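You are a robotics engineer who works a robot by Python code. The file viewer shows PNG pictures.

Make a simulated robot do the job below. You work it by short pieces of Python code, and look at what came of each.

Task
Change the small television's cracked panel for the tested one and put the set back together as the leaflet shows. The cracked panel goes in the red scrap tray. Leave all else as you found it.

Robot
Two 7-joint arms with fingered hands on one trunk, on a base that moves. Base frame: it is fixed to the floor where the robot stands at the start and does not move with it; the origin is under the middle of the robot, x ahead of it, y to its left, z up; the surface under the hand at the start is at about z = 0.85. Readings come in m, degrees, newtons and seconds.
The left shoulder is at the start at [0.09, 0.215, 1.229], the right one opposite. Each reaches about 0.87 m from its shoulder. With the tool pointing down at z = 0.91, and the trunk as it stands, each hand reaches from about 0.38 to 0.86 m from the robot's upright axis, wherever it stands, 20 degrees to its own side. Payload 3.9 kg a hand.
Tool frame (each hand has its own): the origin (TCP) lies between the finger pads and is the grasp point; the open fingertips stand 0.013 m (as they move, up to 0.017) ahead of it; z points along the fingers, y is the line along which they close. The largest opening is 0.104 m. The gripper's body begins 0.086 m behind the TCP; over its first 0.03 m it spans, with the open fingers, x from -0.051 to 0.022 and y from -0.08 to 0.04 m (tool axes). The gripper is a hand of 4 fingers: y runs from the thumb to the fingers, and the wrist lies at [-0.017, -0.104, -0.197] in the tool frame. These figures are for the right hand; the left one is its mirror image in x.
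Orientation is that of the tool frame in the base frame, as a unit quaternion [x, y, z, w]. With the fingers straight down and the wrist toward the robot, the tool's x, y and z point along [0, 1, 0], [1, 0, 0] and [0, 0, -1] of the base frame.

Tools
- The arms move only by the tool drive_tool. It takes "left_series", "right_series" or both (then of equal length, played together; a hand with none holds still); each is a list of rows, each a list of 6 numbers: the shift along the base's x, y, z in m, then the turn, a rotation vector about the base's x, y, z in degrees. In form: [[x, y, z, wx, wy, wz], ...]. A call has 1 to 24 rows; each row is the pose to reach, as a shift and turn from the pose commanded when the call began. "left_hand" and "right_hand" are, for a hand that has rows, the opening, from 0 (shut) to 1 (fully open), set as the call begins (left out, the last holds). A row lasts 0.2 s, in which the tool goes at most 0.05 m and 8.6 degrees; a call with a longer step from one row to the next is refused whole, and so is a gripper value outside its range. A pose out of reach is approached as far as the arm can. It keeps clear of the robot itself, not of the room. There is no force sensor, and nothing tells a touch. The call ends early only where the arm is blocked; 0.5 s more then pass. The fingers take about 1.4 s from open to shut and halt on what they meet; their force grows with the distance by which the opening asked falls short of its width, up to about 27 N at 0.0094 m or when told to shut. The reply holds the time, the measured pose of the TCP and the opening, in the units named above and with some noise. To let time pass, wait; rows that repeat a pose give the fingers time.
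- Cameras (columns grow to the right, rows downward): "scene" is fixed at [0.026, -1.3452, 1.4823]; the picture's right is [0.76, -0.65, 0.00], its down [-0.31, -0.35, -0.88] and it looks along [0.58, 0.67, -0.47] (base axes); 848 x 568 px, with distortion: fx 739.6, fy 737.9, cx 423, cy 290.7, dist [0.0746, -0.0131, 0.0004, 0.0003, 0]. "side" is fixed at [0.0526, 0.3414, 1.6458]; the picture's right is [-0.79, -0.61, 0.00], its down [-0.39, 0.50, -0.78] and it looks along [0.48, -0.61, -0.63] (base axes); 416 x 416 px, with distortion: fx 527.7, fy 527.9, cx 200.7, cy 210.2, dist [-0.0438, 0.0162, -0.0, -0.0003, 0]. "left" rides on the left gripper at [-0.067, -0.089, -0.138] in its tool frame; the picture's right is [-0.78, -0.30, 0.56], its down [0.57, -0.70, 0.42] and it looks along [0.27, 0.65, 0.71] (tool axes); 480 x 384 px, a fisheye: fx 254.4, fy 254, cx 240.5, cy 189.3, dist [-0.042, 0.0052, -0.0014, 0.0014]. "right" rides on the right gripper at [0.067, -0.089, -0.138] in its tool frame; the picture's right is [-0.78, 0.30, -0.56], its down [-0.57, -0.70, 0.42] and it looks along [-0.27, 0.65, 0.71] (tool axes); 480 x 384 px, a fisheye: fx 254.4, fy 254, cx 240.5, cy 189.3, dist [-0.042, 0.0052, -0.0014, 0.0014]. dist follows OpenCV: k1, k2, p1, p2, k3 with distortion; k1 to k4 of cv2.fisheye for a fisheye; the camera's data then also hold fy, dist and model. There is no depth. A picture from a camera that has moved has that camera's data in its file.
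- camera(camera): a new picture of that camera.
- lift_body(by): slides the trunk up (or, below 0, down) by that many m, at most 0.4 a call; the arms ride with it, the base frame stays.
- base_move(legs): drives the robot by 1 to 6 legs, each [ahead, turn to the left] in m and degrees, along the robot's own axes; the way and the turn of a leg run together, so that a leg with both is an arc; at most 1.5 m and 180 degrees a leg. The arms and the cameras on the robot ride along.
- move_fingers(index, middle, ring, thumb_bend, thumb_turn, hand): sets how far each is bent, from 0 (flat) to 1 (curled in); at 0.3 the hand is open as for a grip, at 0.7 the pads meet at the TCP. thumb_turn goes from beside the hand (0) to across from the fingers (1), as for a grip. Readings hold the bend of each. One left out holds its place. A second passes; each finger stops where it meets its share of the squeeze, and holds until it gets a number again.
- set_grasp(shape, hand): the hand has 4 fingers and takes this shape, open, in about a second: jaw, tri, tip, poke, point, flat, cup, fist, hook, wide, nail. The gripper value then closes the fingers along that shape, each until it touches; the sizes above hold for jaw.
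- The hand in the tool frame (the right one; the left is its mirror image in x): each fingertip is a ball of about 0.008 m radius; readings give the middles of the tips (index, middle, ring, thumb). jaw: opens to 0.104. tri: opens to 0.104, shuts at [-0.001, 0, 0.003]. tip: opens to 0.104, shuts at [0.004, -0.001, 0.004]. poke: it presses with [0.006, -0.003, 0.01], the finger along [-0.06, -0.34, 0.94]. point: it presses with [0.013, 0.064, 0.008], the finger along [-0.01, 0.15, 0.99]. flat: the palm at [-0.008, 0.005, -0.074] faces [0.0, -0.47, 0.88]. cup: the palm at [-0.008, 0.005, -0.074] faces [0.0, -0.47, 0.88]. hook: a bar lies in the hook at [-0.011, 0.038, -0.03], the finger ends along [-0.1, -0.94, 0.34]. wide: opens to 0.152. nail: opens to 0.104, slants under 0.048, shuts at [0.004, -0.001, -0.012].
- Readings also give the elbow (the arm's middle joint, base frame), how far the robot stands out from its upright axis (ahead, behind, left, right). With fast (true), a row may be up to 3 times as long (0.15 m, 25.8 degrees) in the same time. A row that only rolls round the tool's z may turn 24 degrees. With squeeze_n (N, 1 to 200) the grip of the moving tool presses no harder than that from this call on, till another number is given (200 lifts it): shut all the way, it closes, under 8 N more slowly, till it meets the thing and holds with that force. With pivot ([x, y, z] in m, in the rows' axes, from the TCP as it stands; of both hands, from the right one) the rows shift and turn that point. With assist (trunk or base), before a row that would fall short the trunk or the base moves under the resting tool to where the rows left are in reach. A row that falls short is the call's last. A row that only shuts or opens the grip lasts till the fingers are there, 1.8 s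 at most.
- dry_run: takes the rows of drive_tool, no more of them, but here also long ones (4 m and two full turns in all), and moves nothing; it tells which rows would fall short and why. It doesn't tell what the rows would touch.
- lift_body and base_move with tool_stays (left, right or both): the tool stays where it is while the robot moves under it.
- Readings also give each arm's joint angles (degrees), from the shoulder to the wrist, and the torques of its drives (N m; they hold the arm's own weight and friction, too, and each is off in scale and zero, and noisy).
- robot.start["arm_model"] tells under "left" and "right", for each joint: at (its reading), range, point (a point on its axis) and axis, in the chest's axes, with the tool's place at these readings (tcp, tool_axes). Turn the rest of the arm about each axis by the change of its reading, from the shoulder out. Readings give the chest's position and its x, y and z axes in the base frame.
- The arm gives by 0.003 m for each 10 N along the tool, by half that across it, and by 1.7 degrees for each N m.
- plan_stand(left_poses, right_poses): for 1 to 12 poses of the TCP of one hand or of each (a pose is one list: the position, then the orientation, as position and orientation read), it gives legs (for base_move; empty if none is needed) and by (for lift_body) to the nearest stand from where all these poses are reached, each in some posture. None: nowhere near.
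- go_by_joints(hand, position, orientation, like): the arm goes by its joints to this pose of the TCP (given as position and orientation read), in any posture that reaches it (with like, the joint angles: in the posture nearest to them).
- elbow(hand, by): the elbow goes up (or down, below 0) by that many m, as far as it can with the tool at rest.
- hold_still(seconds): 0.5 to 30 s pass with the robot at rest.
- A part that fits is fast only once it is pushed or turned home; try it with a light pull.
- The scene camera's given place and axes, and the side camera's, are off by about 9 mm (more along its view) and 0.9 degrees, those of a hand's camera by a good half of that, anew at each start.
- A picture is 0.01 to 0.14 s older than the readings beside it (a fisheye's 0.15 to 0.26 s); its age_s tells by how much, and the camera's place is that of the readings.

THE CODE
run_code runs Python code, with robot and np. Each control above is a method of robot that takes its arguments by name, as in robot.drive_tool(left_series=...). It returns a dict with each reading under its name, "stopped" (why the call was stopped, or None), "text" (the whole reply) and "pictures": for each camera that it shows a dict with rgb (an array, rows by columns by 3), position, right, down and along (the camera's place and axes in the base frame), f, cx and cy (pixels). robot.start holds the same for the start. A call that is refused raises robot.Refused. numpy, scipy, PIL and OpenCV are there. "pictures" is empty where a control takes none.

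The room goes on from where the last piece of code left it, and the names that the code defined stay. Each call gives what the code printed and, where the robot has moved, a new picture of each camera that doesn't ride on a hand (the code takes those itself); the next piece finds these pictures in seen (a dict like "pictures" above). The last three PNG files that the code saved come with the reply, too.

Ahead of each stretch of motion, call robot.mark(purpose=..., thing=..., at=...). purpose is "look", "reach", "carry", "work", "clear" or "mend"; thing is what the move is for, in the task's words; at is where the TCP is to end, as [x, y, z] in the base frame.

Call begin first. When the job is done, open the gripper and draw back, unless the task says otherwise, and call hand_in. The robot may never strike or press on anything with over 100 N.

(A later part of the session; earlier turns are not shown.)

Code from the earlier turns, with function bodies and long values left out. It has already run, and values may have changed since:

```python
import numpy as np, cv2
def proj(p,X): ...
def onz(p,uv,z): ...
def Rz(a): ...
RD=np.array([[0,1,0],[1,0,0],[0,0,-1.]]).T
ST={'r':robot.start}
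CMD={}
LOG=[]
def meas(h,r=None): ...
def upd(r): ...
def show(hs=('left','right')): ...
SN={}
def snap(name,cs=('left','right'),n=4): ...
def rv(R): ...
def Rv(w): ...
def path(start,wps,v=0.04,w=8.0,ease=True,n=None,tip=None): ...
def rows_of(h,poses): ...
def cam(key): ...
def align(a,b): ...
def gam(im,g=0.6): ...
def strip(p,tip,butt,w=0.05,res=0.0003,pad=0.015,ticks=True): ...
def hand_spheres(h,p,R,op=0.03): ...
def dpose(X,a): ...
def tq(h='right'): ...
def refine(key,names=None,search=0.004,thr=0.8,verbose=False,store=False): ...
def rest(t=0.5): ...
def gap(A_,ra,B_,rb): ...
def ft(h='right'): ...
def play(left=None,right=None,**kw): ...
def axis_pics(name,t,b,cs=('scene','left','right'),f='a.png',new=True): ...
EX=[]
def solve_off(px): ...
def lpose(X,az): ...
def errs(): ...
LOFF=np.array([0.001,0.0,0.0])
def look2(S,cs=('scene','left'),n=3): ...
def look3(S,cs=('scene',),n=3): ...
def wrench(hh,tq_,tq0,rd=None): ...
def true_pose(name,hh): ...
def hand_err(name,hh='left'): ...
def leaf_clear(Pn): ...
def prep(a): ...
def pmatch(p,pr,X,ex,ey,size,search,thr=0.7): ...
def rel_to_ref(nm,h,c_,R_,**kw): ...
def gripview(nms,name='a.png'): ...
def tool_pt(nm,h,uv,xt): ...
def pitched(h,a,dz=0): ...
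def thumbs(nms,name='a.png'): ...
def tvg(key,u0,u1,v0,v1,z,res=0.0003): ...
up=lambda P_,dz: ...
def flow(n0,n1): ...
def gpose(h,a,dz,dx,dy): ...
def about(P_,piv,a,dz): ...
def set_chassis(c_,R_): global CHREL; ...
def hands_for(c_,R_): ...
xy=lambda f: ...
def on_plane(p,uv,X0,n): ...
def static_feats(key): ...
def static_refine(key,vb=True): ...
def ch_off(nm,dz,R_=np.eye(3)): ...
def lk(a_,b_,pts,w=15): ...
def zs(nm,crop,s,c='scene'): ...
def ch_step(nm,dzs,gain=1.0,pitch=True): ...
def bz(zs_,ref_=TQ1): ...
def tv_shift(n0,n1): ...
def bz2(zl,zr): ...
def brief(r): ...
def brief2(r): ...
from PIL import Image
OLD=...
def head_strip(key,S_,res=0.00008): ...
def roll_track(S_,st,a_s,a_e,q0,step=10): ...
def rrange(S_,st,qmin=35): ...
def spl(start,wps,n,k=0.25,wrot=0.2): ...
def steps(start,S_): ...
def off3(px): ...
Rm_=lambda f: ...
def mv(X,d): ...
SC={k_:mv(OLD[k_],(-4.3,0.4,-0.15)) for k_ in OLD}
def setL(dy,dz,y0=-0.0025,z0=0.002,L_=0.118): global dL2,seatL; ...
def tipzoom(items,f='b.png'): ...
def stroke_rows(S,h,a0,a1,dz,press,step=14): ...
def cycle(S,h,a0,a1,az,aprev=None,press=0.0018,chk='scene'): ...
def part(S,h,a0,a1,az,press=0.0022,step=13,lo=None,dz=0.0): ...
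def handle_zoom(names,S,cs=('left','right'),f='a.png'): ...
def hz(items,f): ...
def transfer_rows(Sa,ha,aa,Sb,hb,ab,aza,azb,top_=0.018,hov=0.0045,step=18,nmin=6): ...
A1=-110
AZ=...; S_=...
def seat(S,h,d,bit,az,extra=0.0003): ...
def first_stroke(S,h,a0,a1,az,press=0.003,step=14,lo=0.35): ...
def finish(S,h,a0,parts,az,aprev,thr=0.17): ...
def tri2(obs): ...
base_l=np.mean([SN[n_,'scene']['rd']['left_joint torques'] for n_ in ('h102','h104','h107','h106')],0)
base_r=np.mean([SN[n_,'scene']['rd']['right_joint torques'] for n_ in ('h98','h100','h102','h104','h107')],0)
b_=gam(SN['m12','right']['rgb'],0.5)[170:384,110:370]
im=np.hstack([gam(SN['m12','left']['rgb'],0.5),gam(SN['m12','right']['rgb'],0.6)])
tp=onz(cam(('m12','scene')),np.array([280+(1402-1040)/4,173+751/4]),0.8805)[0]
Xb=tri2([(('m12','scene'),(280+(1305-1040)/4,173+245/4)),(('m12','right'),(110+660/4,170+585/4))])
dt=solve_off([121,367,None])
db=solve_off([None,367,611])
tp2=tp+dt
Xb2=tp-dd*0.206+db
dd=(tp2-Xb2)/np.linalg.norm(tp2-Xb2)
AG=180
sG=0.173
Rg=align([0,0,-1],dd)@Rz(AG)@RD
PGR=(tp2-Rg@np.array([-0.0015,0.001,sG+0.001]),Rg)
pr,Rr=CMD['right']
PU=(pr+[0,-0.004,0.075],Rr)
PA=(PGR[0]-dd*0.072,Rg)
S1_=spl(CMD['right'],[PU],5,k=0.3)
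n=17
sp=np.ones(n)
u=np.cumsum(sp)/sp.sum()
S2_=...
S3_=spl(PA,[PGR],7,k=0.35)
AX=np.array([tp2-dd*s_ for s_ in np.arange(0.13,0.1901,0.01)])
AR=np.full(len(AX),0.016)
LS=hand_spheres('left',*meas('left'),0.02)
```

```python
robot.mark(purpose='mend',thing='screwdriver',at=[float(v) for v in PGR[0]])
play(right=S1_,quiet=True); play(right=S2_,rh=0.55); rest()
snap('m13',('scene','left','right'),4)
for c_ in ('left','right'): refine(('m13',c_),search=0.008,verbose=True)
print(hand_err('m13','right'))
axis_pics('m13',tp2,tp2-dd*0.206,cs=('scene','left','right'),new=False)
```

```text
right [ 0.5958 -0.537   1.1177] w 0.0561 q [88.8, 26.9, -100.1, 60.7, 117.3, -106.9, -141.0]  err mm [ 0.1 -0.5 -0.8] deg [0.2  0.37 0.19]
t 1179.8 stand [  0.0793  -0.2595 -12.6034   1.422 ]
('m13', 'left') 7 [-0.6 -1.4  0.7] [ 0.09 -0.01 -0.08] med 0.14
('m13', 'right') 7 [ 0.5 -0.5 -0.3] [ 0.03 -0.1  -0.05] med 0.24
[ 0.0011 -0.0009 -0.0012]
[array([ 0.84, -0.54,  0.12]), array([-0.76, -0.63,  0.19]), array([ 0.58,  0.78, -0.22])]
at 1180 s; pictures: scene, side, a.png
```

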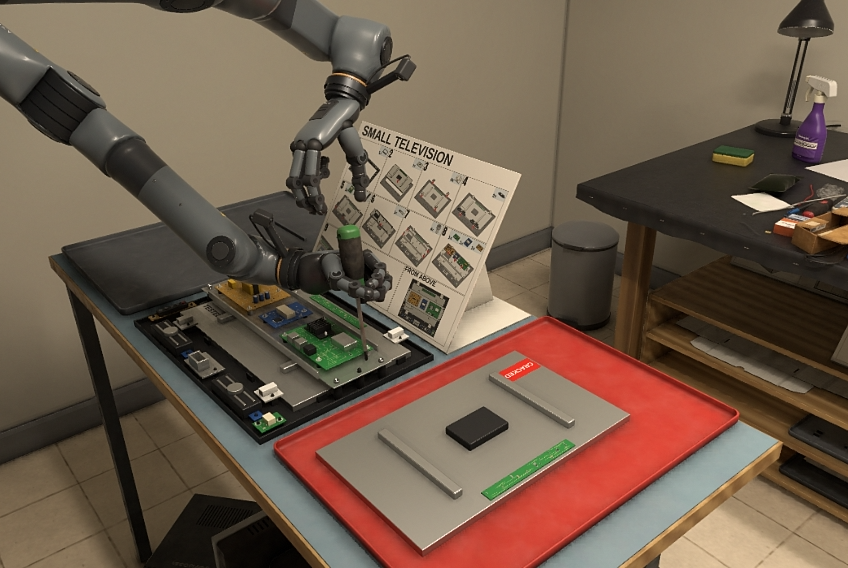

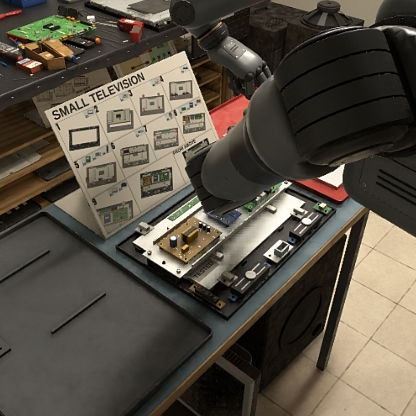

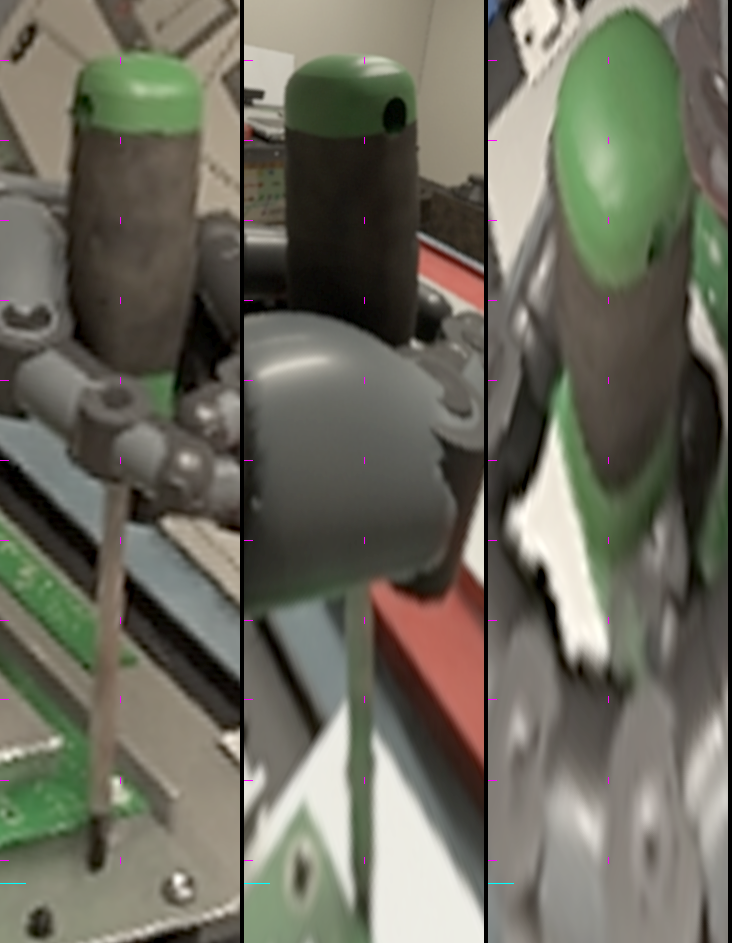

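```python
def off3(px,d_):
    A=np.array([e for e,u in zip(EX,px) if u is not None]+[d_]); b=np.array([(u-(244*i+120))*0.00025 for i,u in enumerate(px) if u is not None]+[0]); x=np.linalg.lstsq(A,b,rcond=None)[0]; print(np.round(x*1e3,1),np.round((A@x-b)*1e3,1)); return x
t3=tp2+off3([96,363,None],dd); b3=tp2-dd*0.196+off3([140,350,626],dd)
dd=(t3-b3)/np.linalg.norm(t3-b3); t3=t3+dd*(0.8805-t3[2])/dd[2]; print(t3,dd)
axis_pics('m14',t3,t3-dd*0.206,cs=('scene','left','right'),new=True)
```

```text
[-3.9  4.8 -1.2] [ 0. -0. -0.]
[ 5.8  0.1 -0.2] [-0.2 -1.  -1.  -0. ]
[ 0.5844 -0.5932  0.8805] [-0.0759 -0.2328 -0.9695]
('m14', 'left') 7 [-0.6 -1.4  0.7] [ 0.09 -0.01 -0.08] med 0.14
('m14', 'right') 7 [ 0.5 -0.5 -0.3] [ 0.03 -0.1  -0.05] med 0.24
[array([ 0.83, -0.56,  0.07]), array([-0.72, -0.66,  0.21]), array([ 0.63,  0.75, -0.23])]
at 1180 s; pictures: a.png
```

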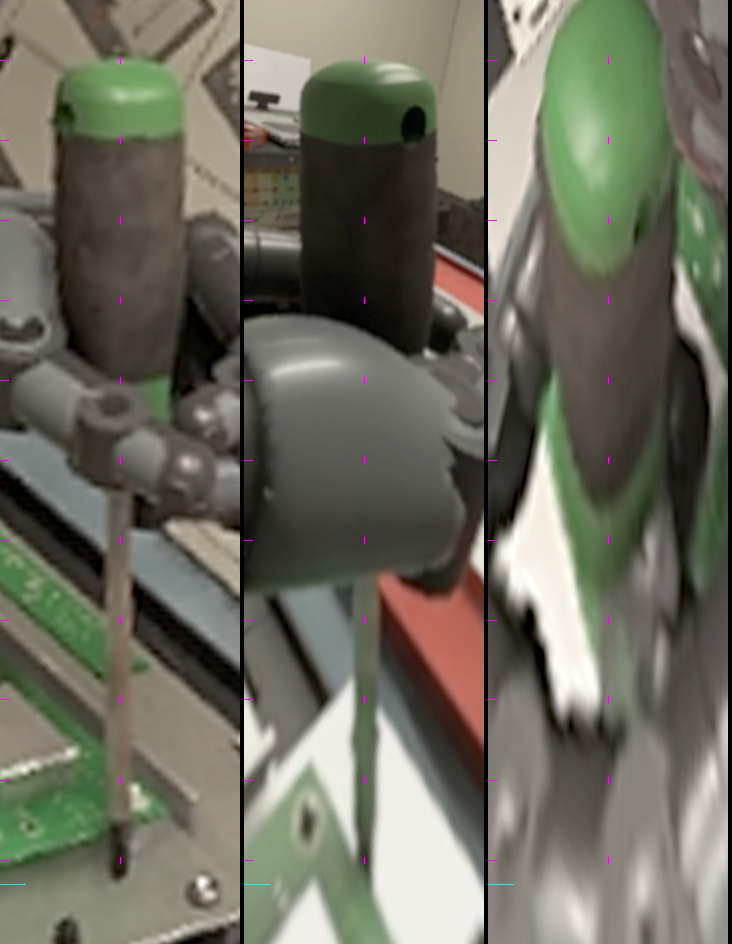

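```python
Rg=align([0,0,-1],dd)@Rz(AG)@RD; PGR=(t3-Rg@np.array([-0.0015,0.001,sG+0.001])+[-0.001,0.0006,0.0008],Rg)
S3_=spl(CMD['right'],[(PGR[0]-dd*0.048,Rg),PGR],8,k=0.35)
print([round(gap(*hand_spheres('right',*P_,0.05),*hand_spheres('left',*meas('left'),0.02))*1e3) for P_ in S3_])
play(right=S3_,rh=0.5); 
axis_pics('m15',t3,t3-dd*0.206,cs=('scene','left','right'),new=True)
pm,Rm=true_pose('m15','right'); print('axis in tool',np.round(Rm.T@(t3-dd*(sG+0.001)-pm)*1e3,1)); ft('right')
```

```text
[40, 39, 36, 32, 29, 18, 11, 8]
right [ 0.5985 -0.5543  1.0511] w 0.0517 q [79.8, 17.1, -99.6, 41.5, 111.4, -107.4, -150.7]  err mm [ 0.9 -0.7  0.8] deg [ 0.14 -0.2  -0.23]
t 1182.3 stand [  0.0794  -0.2596 -12.609    1.422 ]
('m15', 'left') 7 [-0.2 -1.2  0.4] [ 0.04  0.02 -0.12] med 0.13
('m15', 'right') 4 [0.3 0.2 0.2] [-0.    0.06 -0.12] med 0.3
[array([ 0.83, -0.56,  0.07]), array([-0.73, -0.65,  0.21]), array([ 0.59,  0.78, -0.23])]
axis in tool [-1.7  1.   1.9]
[[9.1, 33.3, 5.1], [-11.0, 33.2, 3.8], [-30.2, -8.0, -53.9], [-0.6, -33.6, 3.0]] [0.5, 0.5, 0.95, 0.51, 1.0] 0.0517
at 1182 s; pictures: scene, side, a.png
```

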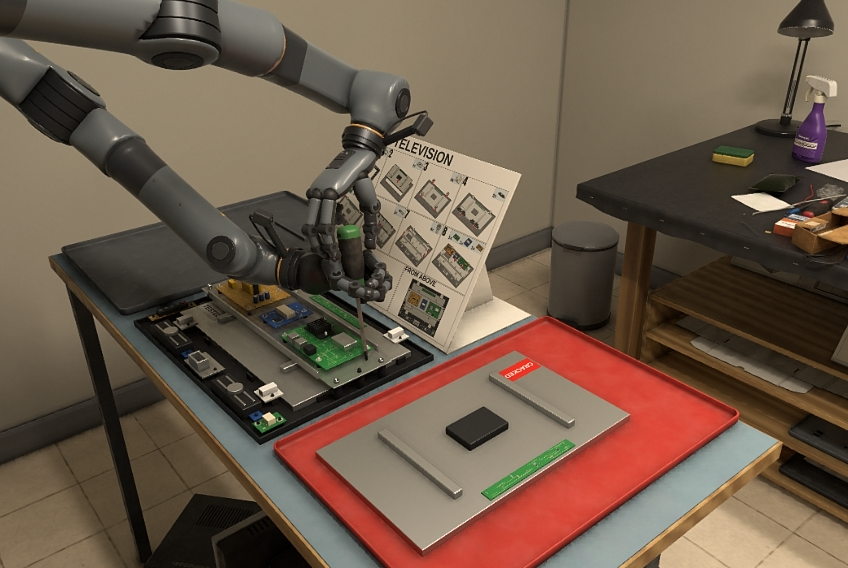

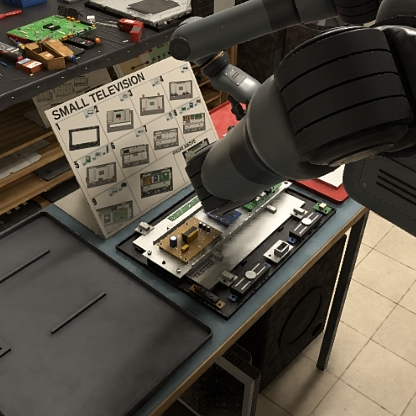

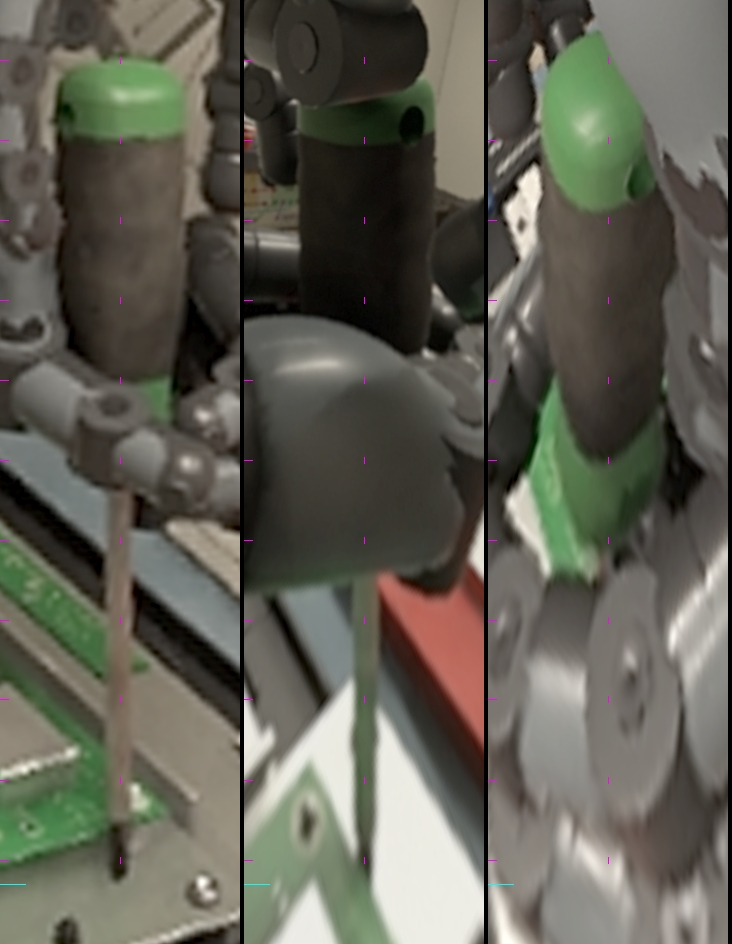

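```python
play(right=[PGR],rh=0.16,quiet=True); ft('right')
f_=np.array(ST['r']['right_fingertips'])*1e3
if ST['r']['right_width']>0.0205 and abs(f_[0,1]-f_[1,1])<4.5:
    play(left=[CMD['left']],lh=0.5,quiet=True); rest(); ft('left'); ft('right')
axis_pics('m16',t3,t3-dd*0.206,cs=('scene','left','right'),new=True); errs()
```

```text
[[8.0, 19.3, 4.2], [-11.0, 18.3, 3.8], [-29.7, -7.5, -56.8], [-0.4, -20.6, 1.4]] [0.62, 0.62, 0.97, 0.61, 1.0] 0.0227
[[-9.3, 33.0, 3.7], [11.6, 32.8, 3.9], [30.1, -6.6, -54.6], [-0.2, -35.6, 2.9]] [0.5, 0.5, 0.95, 0.5, 1.0] 0.0518
[[8.9, 16.4, 2.9], [-11.2, 16.8, 4.0], [-29.4, -5.1, -64.6], [-0.1, -18.0, 3.0]] [0.64, 0.63, 1.0, 0.62, 1.0] 0.0186
('m16', 'left') 7 [-0.7 -1.6  0.7] [ 0.08 -0.01 -0.1 ] med 0.13
('m16', 'right') 4 [-0.4 -0.5 -0.7] [-0.06 -0.04 -0.09] med 0.14
[array([ 0.83, -0.56,  0.07]), array([-0.72, -0.66,  0.21]), array([ 0.59,  0.77, -0.23])]
left err [-0.2 -2.3 -1.1] rot [0.2 0.1 0. ] w 0.0518  right err [ 0.9 -0.4  0.9] rot [ 0.2 -0.2 -0.1] w 0.0186
at 1186 s; pictures: scene, side, a.png
```

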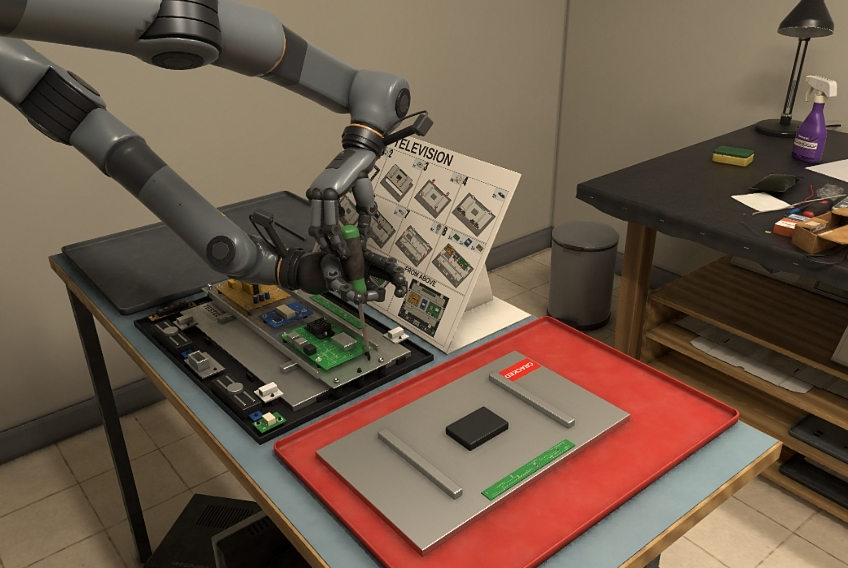

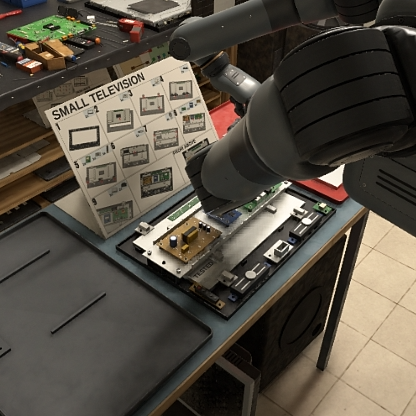

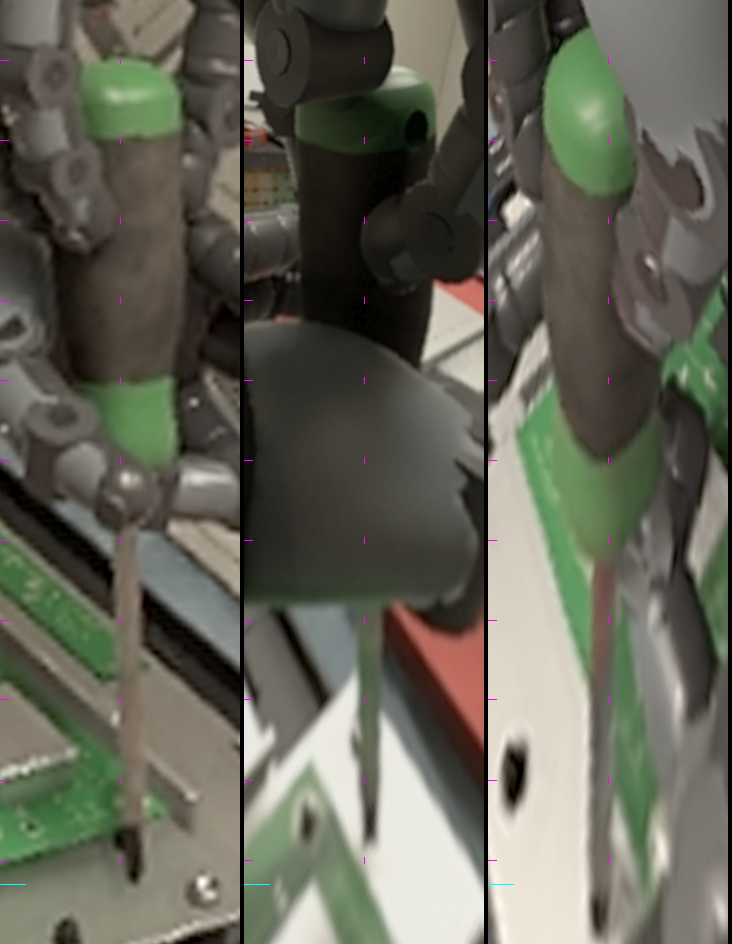

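```python
t4=t3+off3([134,371,598],dd); b4=t3-dd*0.196+off3([117,366,607],dd); d4=(t4-b4)/np.linalg.norm(t4-b4)
pm,Rm=true_pose('m16','right'); dT=Rm.T@d4; tT=Rm.T@(t4-pm); print('tip in tool',np.round(tT*1e3,1),'dir',dT,'at pads',np.round((tT-dT*(tT[2]-0.003)/dT[2])*1e3,1))
ims=[cv2.resize(gam(SN[n_,'right']['rgb'],0.5)[150:320,170:340],None,fx=3,fy=3,interpolation=cv2.INTER_CUBIC) for n_ in ('m9','h95','h109','m16')]
Image.fromarray(np.hstack(ims)).save('a.png')
Image.fromarray(np.hstack([zs('m16',(300,190,420,320),6),cv2.resize(gam(SN['m16','left']['rgb'],0.45)[70:265,190:385],None,fx=4,fy=4,interpolation=cv2.INTER_CUBIC)])).save('b.png')
rest(); ft('right')
```

```text
[ 1.4 -4.   0.9] [ 0.  0.  0. -0.]
[-0.8  0.2  0. ] [-0.  -0.1 -0.1  0. ]
tip in tool [  2.5  -0.3 174.8] dir [ 0.024  -0.0084  0.9997] at pads [-1.6  1.1  3. ]
[[8.9, 16.4, 2.9], [-11.2, 16.8, 4.0], [-29.4, -5.1, -64.6], [-0.3, -17.7, 1.5]] [0.64, 0.63, 1.0, 0.62, 1.0] 0.0191
at 1187 s; pictures: scene, side, b.png
```

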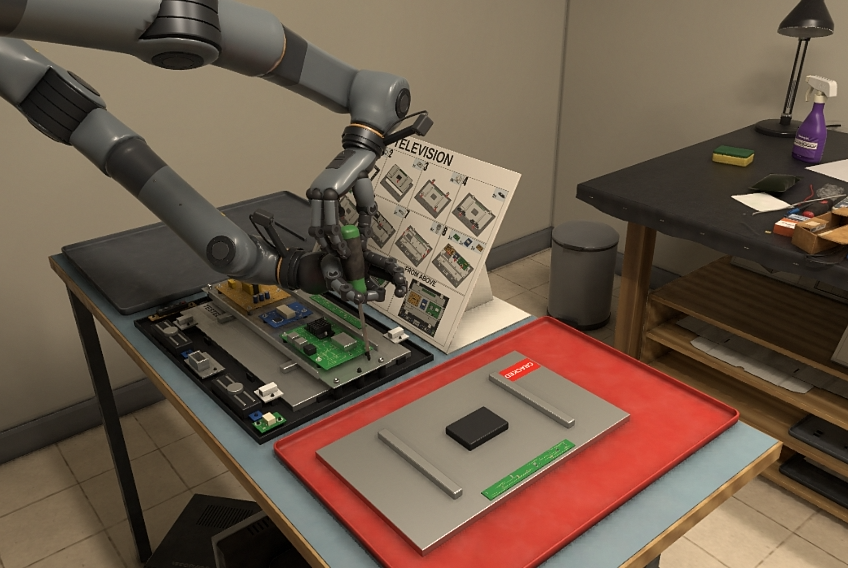

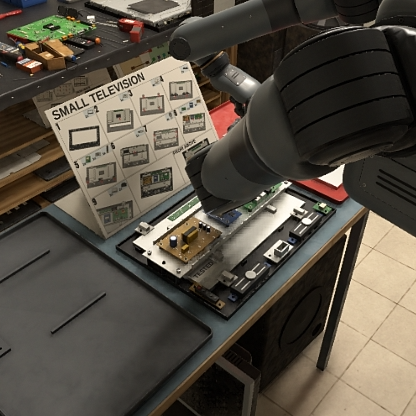

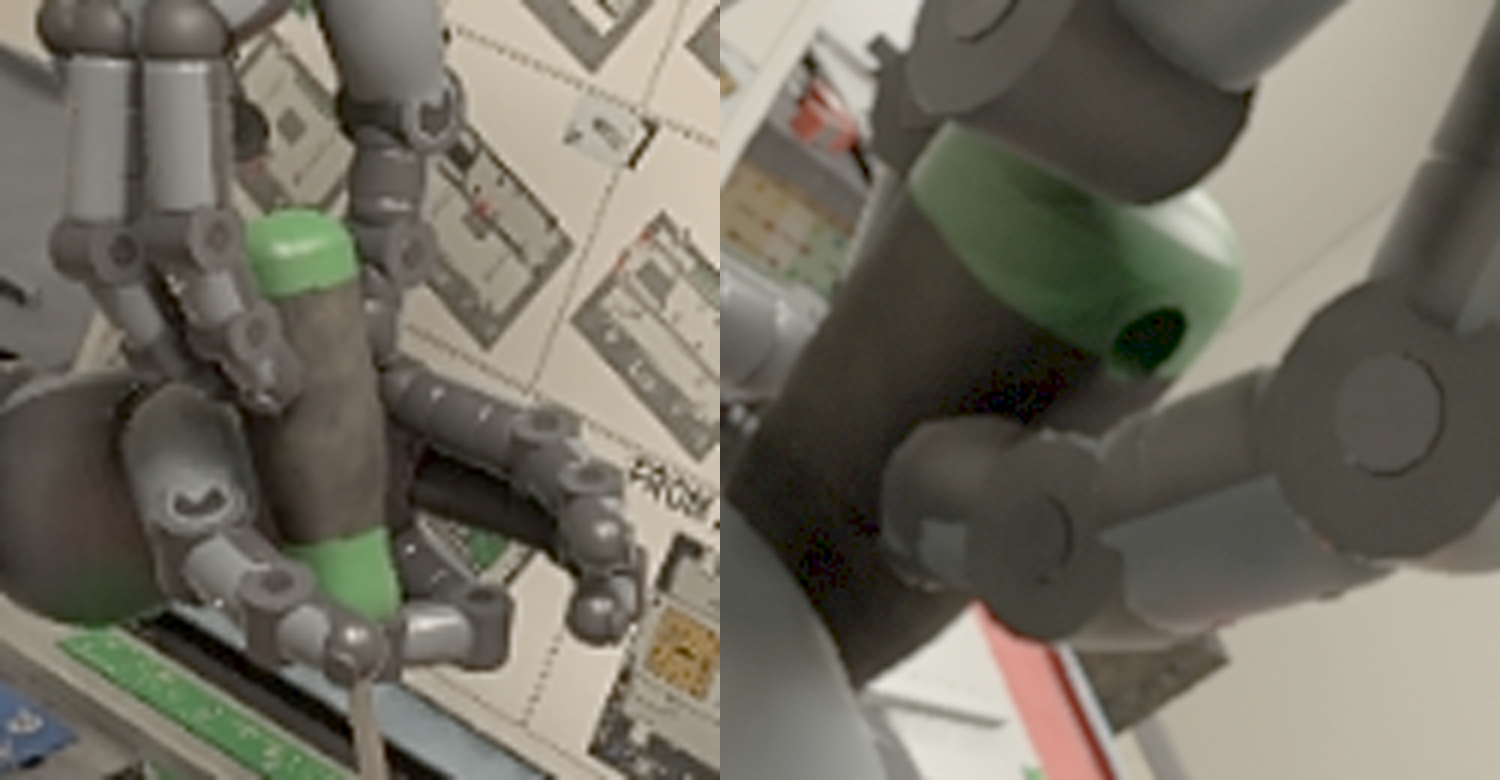

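```python
for r in LOG:
    if 1013<r['time_s']<1173 and r['right_width']<0.03:
        pr_,Rr_=meas('right',r); f_=np.array(r['right_fingertips'])*1e3
        print(r['time_s'],'a %4.0f'%np.degrees(np.arctan2(Rr_[1,1],Rr_[0,1])),'Lw %.0f'%(r['left_width']*1e3),'idx %.1f mid %.1f th %.1f (%.1f) asym %.1f'%(f_[0,1],f_[1,1],f_[3,1],f_[3,0],f_[1,1]-f_[0,1]),'t7',r['right_joint torques'][6], r['right_bend'][:4])
def axis_tool(nm_,S):
    key=(nm_,'right'); refine(key,search=0.008); return strip(cam(key),S+[0,0,0.1],S+[0,0,0.21],w=0.06,res=0.0003,pad=0.005,ticks=False)[0]
ims=[cv2.putText(cv2.resize(gam(SN[n_,'right']['rgb'],0.5)[150:320,170:340],None,fx=2,fy=2,interpolation=cv2.INTER_CUBIC),n_,(3,14),0,0.5,(255,255,0),1) for n_ in ('m9','h87','h90','h92','h93','h95','h106','h107','h109','h110')]
Image.fromarray(np.vstack([np.hstack(ims[:5]),np.hstack(ims[5:])])).save('a.png')
```

```text
1014.3 a -165 Lw 18 idx 17.9 mid 19.9 th -21.5 (-0.3) asym 2.0 t7 0.06 [0.62, 0.61, 0.98, 0.6]
1016.0 a -165 Lw 42 idx 17.9 mid 18.7 th -23.0 (0.5) asym 0.8 t7 0.11 [0.62, 0.61, 1.0, 0.6]
1016.5 a -165 Lw 42 idx 17.9 mid 19.8 th -23.0 (0.5) asym 1.9 t7 0.08 [0.62, 0.61, 1.0, 0.6]
1018.2 a -165 Lw 42 idx 17.9 mid 19.8 th -23.0 (0.5) asym 1.9 t7 0.04 [0.62, 0.61, 1.0, 0.6]
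1018.7 a -165 Lw 42 idx 17.9 mid 19.8 th -23.0 (0.5) asym 1.9 t7 0.12 [0.62, 0.61, 1.0, 0.6]
1019.8 a -165 Lw 42 idx 17.9 mid 19.8 th -22.5 (0.0) asym 1.9 t7 0.07 [0.62, 0.61, 1.0, 0.6]
1020.3 a -165 Lw 42 idx 17.9 mid 18.9 th -23.6 (0.6) asym 1.0 t7 0.09 [0.62, 0.61, 1.0, 0.6]
1025.5 a -105 Lw 36 idx 17.1 mid 18.1 th -22.2 (0.1) asym 1.0 t7 0.02 [0.63, 0.62, 1.0, 0.6]
1026.6 a -105 Lw 23 idx 17.1 mid 18.1 th -21.5 (1.3) asym 1.0 t7 0.08 [0.63, 0.62, 1.0, 0.6]
1032.8 a -165 Lw 20 idx 17.8 mid 19.9 th -21.9 (0.1) asym 2.1 t7 0.14 [0.64, 0.61, 1.0, 0.6]
1038.1 a -105 Lw 37 idx 18.1 mid 20.6 th -21.0 (0.3) asym 2.5 t7 0.01 [0.63, 0.61, 1.0, 0.6]
1039.4 a -105 Lw 17 idx 18.1 mid 20.1 th -21.0 (1.0) asym 2.0 t7 0.03 [0.63, 0.61, 1.0, 0.6]
1045.4 a -165 Lw 17 idx 20.2 mid 20.2 th -19.4 (-0.1) asym 0.0 t7 0.09 [0.61, 0.61, 0.99, 0.61]
1051.0 a -105 Lw 36 idx 18.8 mid 19.4 th -19.4 (-0.1) asym 0.6 t7 0.04 [0.62, 0.62, 1.0, 0.61]
1052.1 a -105 Lw 22 idx 18.8 mid 19.4 th -19.4 (-0.1) asym 0.6 t7 0.01 [0.62, 0.62, 1.0, 0.6]
1058.4 a -165 Lw 19 idx 20.2 mid 19.9 th -21.9 (-0.5) asym -0.3 t7 0.14 [0.61, 0.62, 0.99, 0.6]
1063.7 a -105 Lw 38 idx 19.7 mid 19.9 th -19.7 (0.4) asym 0.2 t7 0.06 [0.61, 0.61, 1.0, 0.6]
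1065.0 a -105 Lw 19 idx 18.9 mid 19.9 th -19.7 (0.4) asym 1.0 t7 0.07 [0.62, 0.61, 1.0, 0.6]
1071.1 a -165 Lw 19 idx 19.3 mid 18.8 th -21.1 (0.5) asym -0.5 t7 0.12 [0.62, 0.62, 0.98, 0.6]
1073.2 a  120 Lw 38 idx 18.2 mid 18.8 th -21.3 (-0.8) asym 0.6 t7 0.07 [0.63, 0.62, 1.0, 0.6]
1075.0 a   45 Lw 38 idx 18.5 mid 19.1 th -22.0 (0.1) asym 0.6 t7 0.04 [0.62, 0.61, 1.0, 0.6]
1076.8 a  -30 Lw 38 idx 17.2 mid 19.1 th -22.0 (0.1) asym 1.9 t7 0.01 [0.62, 0.62, 1.0, 0.6]
1078.6 a -105 Lw 38 idx 17.2 mid 19.1 th -22.0 (0.1) asym 1.9 t7 0.05 [0.62, 0.62, 1.0, 0.6]
1079.9 a -105 Lw 19 idx 19.0 mid 19.1 th -21.8 (1.2) asym 0.1 t7 0.03 [0.62, 0.62, 1.0, 0.6]
1086.1 a -165 Lw 19 idx 19.3 mid 19.2 th -19.1 (-0.3) asym -0.1 t7 0.05 [0.62, 0.62, 0.99, 0.6]
1088.1 a  120 Lw 36 idx 19.3 mid 19.2 th -19.9 (-1.3) asym -0.1 t7 0.06 [0.62, 0.62, 1.0, 0.6]
1090.0 a   45 Lw 36 idx 16.5 mid 21.2 th -20.0 (-3.1) asym 4.7 t7 0.36 [0.64, 0.61, 1.0, 0.61]
1091.2 a   22 Lw 36 idx 16.5 mid 20.9 th -20.2 (-1.1) asym 4.4 t7 0.37 [0.64, 0.61, 1.0, 0.6]
1092.5 a   -8 Lw 36 idx 15.9 mid 22.2 th -20.8 (-1.8) asym 6.3 t7 0.53 [0.65, 0.6, 1.0, 0.6]
1096.6 a -170 Lw 51 idx 16.7 mid 19.7 th -19.3 (-0.6) asym 3.0 t7 0.13 [0.64, 0.61, 1.0, 0.61]
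1097.1 a -170 Lw 51 idx 16.7 mid 19.7 th -19.3 (-0.6) asym 3.0 t7 0.07 [0.64, 0.61, 1.0, 0.61]
1098.2 a -170 Lw 40 idx 16.7 mid 19.7 th -19.3 (-0.6) asym 3.0 t7 0.05 [0.64, 0.61, 1.0, 0.61]
1098.7 a -170 Lw 39 idx 16.7 mid 19.7 th -19.3 (-0.6) asym 3.0 t7 0.09 [0.64, 0.61, 1.0, 0.61]
1104.0 a -110 Lw 36 idx 16.7 mid 20.0 th -19.6 (-0.4) asym 3.3 t7 0.03 [0.64, 0.61, 1.0, 0.61]
1105.1 a -110 Lw 24 idx 16.7 mid 20.0 th -19.6 (-0.4) asym 3.3 t7 0.0 [0.63, 0.61, 1.0, 0.61]
1111.2 a -170 Lw 20 idx 18.8 mid 19.8 th -21.0 (0.4) asym 1.0 t7 0.12 [0.62, 0.61, 0.99, 0.6]
1116.5 a -110 Lw 36 idx 19.9 mid 19.8 th -19.7 (0.0) asym -0.1 t7 0.04 [0.62, 0.61, 1.0, 0.6]
1117.8 a -110 Lw 17 idx 19.9 mid 19.8 th -21.6 (-0.3) asym -0.1 t7 0.04 [0.62, 0.61, 1.0, 0.6]
1123.8 a -170 Lw 17 idx 19.6 mid 19.1 th -23.2 (-0.6) asym -0.5 t7 0.14 [0.62, 0.61, 0.98, 0.6]
1129.1 a -110 Lw 36 idx 17.8 mid 19.1 th -20.7 (0.2) asym 1.3 t7 0.08 [0.62, 0.61, 1.0, 0.6]
1130.2 a -110 Lw 21 idx 17.8 mid 19.1 th -22.2 (1.4) asym 1.3 t7 0.08 [0.62, 0.62, 1.0, 0.6]
1136.4 a -170 Lw 20 idx 14.6 mid 19.9 th -21.4 (-0.2) asym 5.3 t7 0.14 [0.65, 0.62, 0.98, 0.6]
1141.7 a -110 Lw 38 idx 15.6 mid 17.5 th -21.4 (-0.2) asym 1.9 t7 0.08 [0.65, 0.62, 1.0, 0.6]
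1143.0 a -110 Lw 19 idx 15.6 mid 17.5 th -21.0 (-0.9) asym 1.9 t7 -0.03 [0.65, 0.62, 1.0, 0.6]
1149.2 a -170 Lw 18 idx 16.1 mid 20.3 th -21.2 (-0.2) asym 4.2 t7 0.12 [0.65, 0.61, 0.99, 0.6]
1153.6 a   -0 Lw 37 idx 16.1 mid 20.3 th -21.2 (0.2) asym 4.2 t7 0.04 [0.65, 0.6, 1.0, 0.6]
1156.7 a -110 Lw 37 idx 14.5 mid 20.3 th -21.1 (-1.3) asym 5.8 t7 0.05 [0.65, 0.6, 1.0, 0.6]
1158.0 a -110 Lw 17 idx 14.9 mid 20.3 th -20.5 (0.1) asym 5.4 t7 0.04 [0.65, 0.61, 1.0, 0.6]
1164.2 a -170 Lw 17 idx 15.7 mid 21.0 th -19.3 (1.2) asym 5.3 t7 0.13 [0.65, 0.6, 0.99, 0.6]
1166.7 a   90 Lw 37 idx 13.3 mid 19.5 th -18.3 (-1.1) asym 6.2 t7 0.1 [0.68, 0.6, 1.0, 0.61]
1168.7 a   10 Lw 37 idx 13.3 mid 19.5 th -18.0 (1.9) asym 6.2 t7 -0.05 [0.67, 0.6, 1.0, 0.62]
1170.5 a  -60 Lw 38 idx 11.6 mid 16.1 th -21.4 (1.4) asym 4.5 t7 0.1 [0.68, 0.64, 1.0, 0.61]
1172.0 a -110 Lw 37 idx 11.6 mid 10.0 th -8.5 (2.2) asym -1.6 t7 -0.09 [0.68, 0.69, 1.0, 0.65]
at 1187 s; pictures: a.png
```

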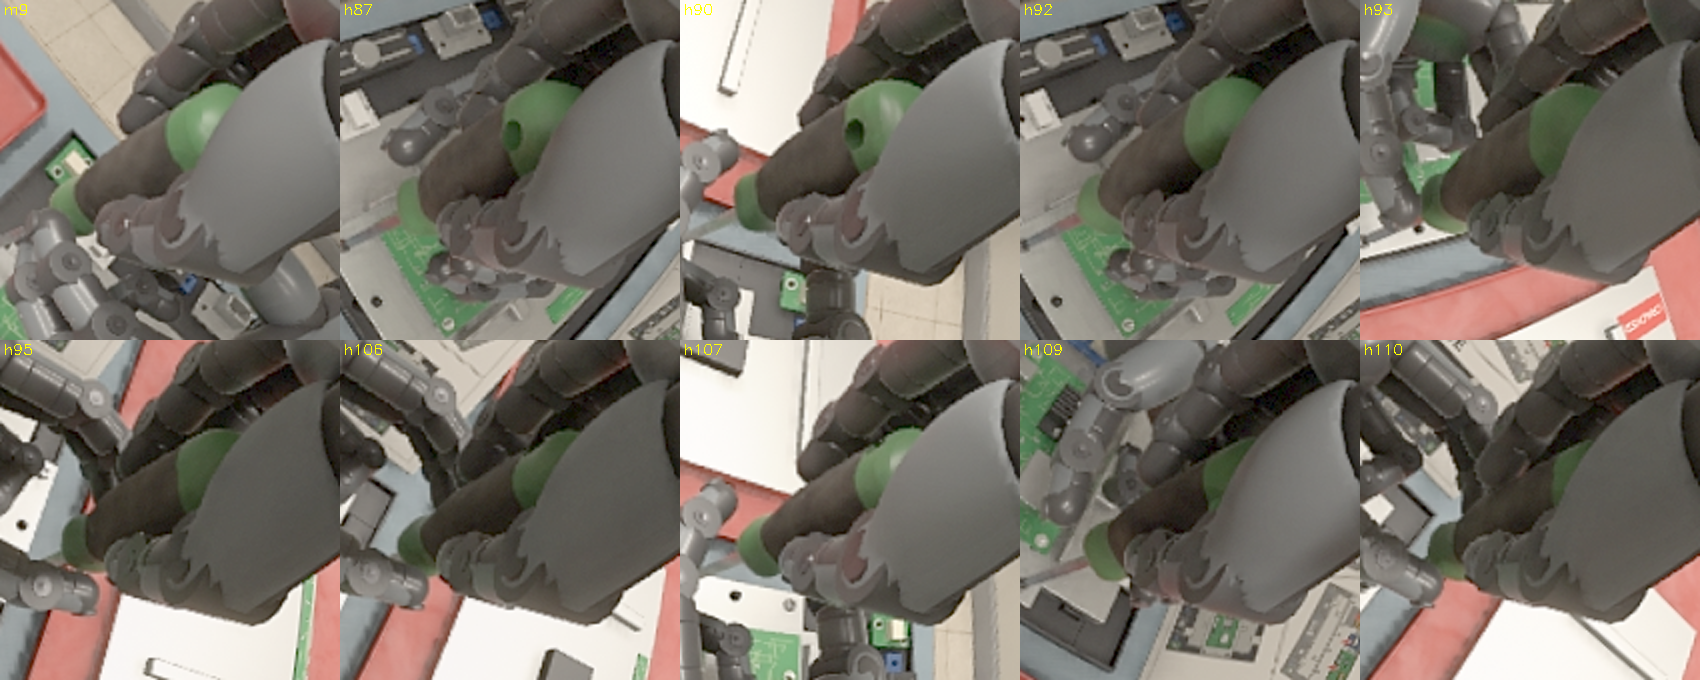

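```python
TIPN=np.array([-0.0015,0.001,0.160])
pr,Rr=CMD['right']; pm,Rm=true_pose('m16','right')
TIPc=tT-dT*0.0013; print(TIPc)
tip0=pr+Rr@TIPc; Ru=Rz(AG)@RD; Xh=S_+[0,0,0.0048]
rr_=rv(Ru@Rr.T); he=np.array([0.0008,-0.0005,0.0005])
wps=[(tip0+[0.001,-0.001,0.007],0.05),(tip0+[0.003,-0.003,0.011],0.25),((tip0+Xh)/2+[0,0,0.008],0.55),(Xh+[-0.002,0.002,0.005],0.82),(Xh-he+[0,0,0.002],0.97),(Xh-he,1.0)]
sr=[(x-Rv(f*rr_)@Rr@TIPc,Rv(f*rr_)@Rr) for x,f in wps]; print(steps(CMD['right'],sr))
sl=path(CMD['left'],[lpose(S_+LOFF+[0,0,0.003],AZ)],n=len(sr),ease=False)
rr=robot.dry_run(left_series=rows_of('left',sl),right_series=rows_of('right',sr)); print(rr['text'][:22])
if rr['text'].startswith('every'):
    robot.mark(purpose='mend',thing='chassis screw (far right)',at=[float(v) for v in sr[-1][0]])
    play(left=sl,right=sr); rest(); ft('right')
    nm,d=look2(S_,('scene','left'),3)
    tipzoom([((nm,c_),S_) for c_ in ('scene','left')]+[(('m13','scene'),S_),(('s0','scene'),OLD['RF']),(('m13','scene'),SC['RN'])])
```

```text
[ 0.0025 -0.0003  0.1735]
(np.float64(0.015), np.float64(4.3))
every row is in reach

left [ 0.6017 -0.6088  1.0036] w 0.0521 q [44.5, 1.8, -79.8, 49.9, 88.0, 27.1, 54.7]  err mm [-1.3 -1.9 -0.2] deg [0.22 0.14 0.05]
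right [ 0.5988 -0.6058  1.0613] w 0.0193 q [79.4, 32.3, -96.2, 51.8, 114.7, -101.6, -161.1]  err mm [ 0.6 -0.2  0.8] deg [ 0.24 -0.08 -0.08]
t 1188.1 stand [  0.0808  -0.2593 -12.609    1.423 ]
[[8.9, 16.4, 2.9], [-11.0, 16.7, 4.0], [-29.4, -5.1, -64.6], [-0.3, -17.7, 1.5]] [0.64, 0.63, 1.0, 0.62, 1.0] 0.0193
h113 scene  1.1 (-1.5, 0.26, az  -38) | left -0.8 (-0.2, 0.49, az -154) -> [ 1.1 -0.4]
   bit 6.64 collar 7.83 t7 0.13
left err [-1.3 -1.9 -0.4] rot [ 0.2  0.1 -0.1] w 0.0521  right err [ 0.5 -0.2  0.6] rot [ 0.2 -0.1  0. ] w 0.0193
at 1189 s; pictures: scene, side, b.png
```

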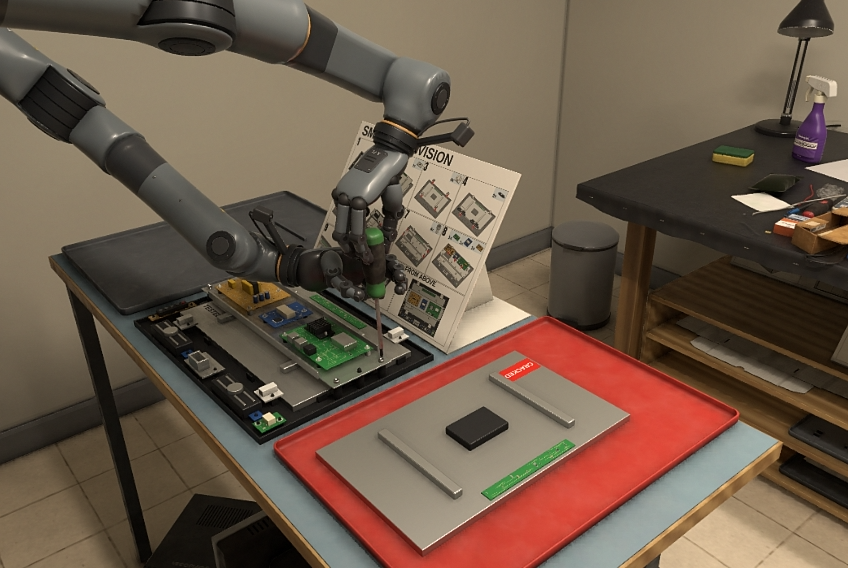

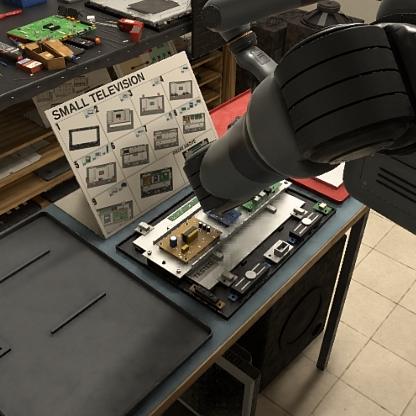

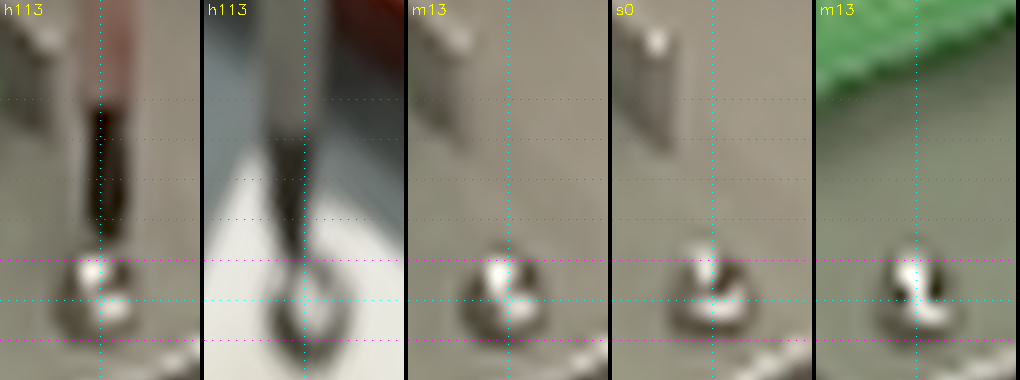

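```python
robot.mark(purpose='work',thing='chassis screw (far right)',at=[float(v) for v in CMD['right'][0]-[0,0,0.007]])
nm2,d=seat(S_,0.0,np.array([0.0014,0.0004]),6.7,AZ)
tipzoom([((n_,c_),S_) for c_ in ('scene','left') for n_ in (nm,nm2,'h109')]); show(); ft('right')
```

```text
h114 scene -1.7 (-0.8, 0.33, az  -38) | left  1.1 (-0.0, 0.52, az -154) -> [-1.3  0.4]
   bit 0.93 collar 3.23 t7 0.02
left err [-1.9 -1.6  0.2] rot [ 0.2  0.2 -0. ] w 0.0411  right err [-0.2  1.6  1.8] rot [ 0.2 -0.1  0. ] w 0.0187  
force [-0.6 -1.  -4.5]
left [ 0.6011 -0.6085  1.    ] w 0.0411 q [44.7, 0.6, -80.9, 47.7, 86.8, 28.0, 57.0]  err mm [-1.9 -1.6  0.2] deg [ 0.16  0.2  -0.  ]
right [ 0.5966 -0.6044  1.0553] w 0.0187 q [78.8, 32.0, -96.1, 51.6, 114.2, -101.2, -161.1]  err mm [-0.2  1.6  1.8] deg [ 0.24 -0.08  0.  ]
t 1190.5 stand [  0.0789  -0.2593 -12.609    1.4238]
[[7.9, 15.0, 4.0], [-11.0, 16.1, 3.6], [-29.4, -5.1, -64.6], [-0.3, -17.7, 1.5]] [0.64, 0.64, 1.0, 0.62, 1.0] 0.0187
at 1190 s; pictures: scene, side, b.png
```

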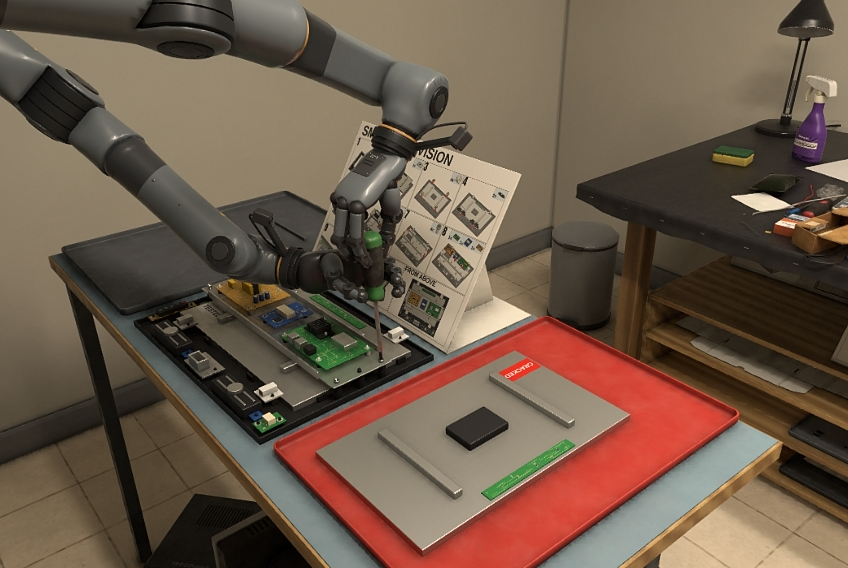

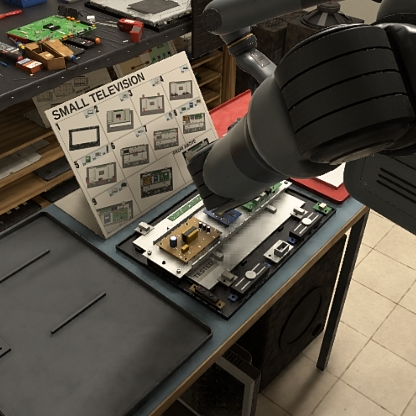

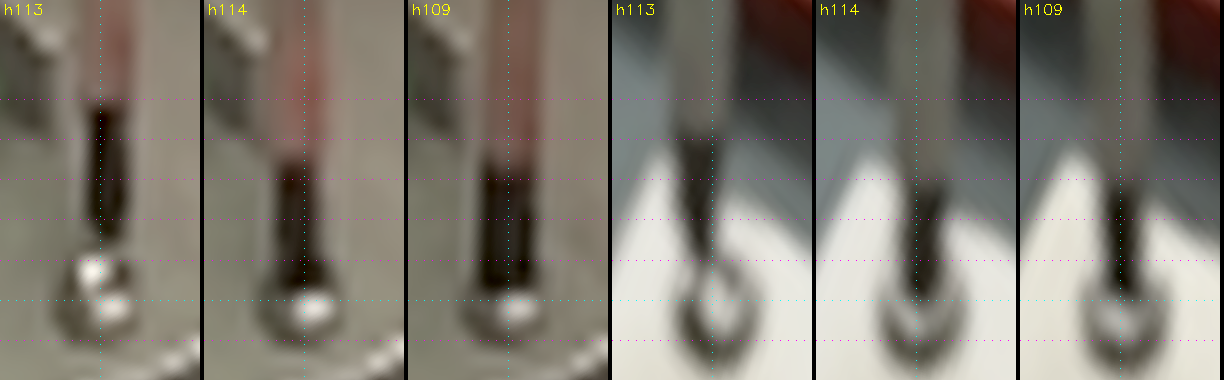

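```python
def asym():
    f_=np.array(ST['r']['right_fingertips'])*1e3; return f_[1,1]-f_[0,1]
def handle_fit(key,S,zs_=(0.188,0.196),r=0.0158):
    """lateral place of the green cap in one view (None if an edge is hidden)"""
    p=cam(key); v=S-p['position']; ex=np.cross([0,0,-1.],v); ex/=np.linalg.norm(ex)
    zz=np.arange(zs_[0],zs_[1],0.001); xs=np.arange(-0.03,0.03,0.0002)
    Xg=S+zz[:,None,None]*np.array([0,0,1.])+xs[None,:,None]*ex; m=proj(p,Xg.reshape(-1,3)).reshape(len(zz),len(xs),2).astype(np.float32)
    I=cv2.remap(p['rgb'].astype(np.float32),m[...,0],m[...,1],cv2.INTER_CUBIC); g=((I[...,1]-I[...,0])/(I.sum(2)+30)).max(0); on=np.where(g>0.04)[0]
    return (xs[on[0]],xs[on[-1]],ex) if len(on) else None
pr,Rr=CMD['right']; TIP=TIPN.copy()
p1=dpose(S_,AG)[0]; p1[2]=pr[2]
play(left=[CMD['left']]*2,right=[((pr+p1)/2,Rr),(p1,Rr)],quiet=True)
play(left=[CMD['left']],lh=0.11,quiet=True); ft('left')
TIP=np.array([0.0,0.001,0.160]); A0=185
PN=dpose(S_+[0,0,0.0005],A0)
play(right=[CMD['right']]+spl(CMD['right'],[PN],3,k=0.4),rh=0.42,quiet=True); rest()
nm,x0,b=look3(S_,('scene','left','right'),3)
for c_ in ('left','right'): refine((nm,c_),search=0.008)
axis_pics(nm,S_,S_+[0,0,0.205],cs=('scene','left','right'),new=False); errs()
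```

```text
[[-7.6, 14.5, 3.7], [10.7, 15.9, 4.4], [29.7, -7.5, -58.8], [0.3, -17.4, 2.2]] [0.65, 0.64, 0.98, 0.62, 1.0] 0.0188
  h115 shaft 0.0 (-0.1) bit 1.07 t7 0.06 rerr [-1.1  0.2  0.4] rot [ 0.2  0.2 -0.4] w 0.0187 0.0435
[array([ 0.79, -0.62,  0.  ]), array([-0.9 , -0.45, -0.  ]), array([0.52, 0.86, 0.  ])]
left err [-1.1 -1.5 -0.1] rot [ 0.2  0.2 -0. ] w 0.0187  right err [-1.1  0.2  0.4] rot [ 0.2  0.2 -0.4] w 0.0435
at 1195 s; pictures: scene, side, a.png
```

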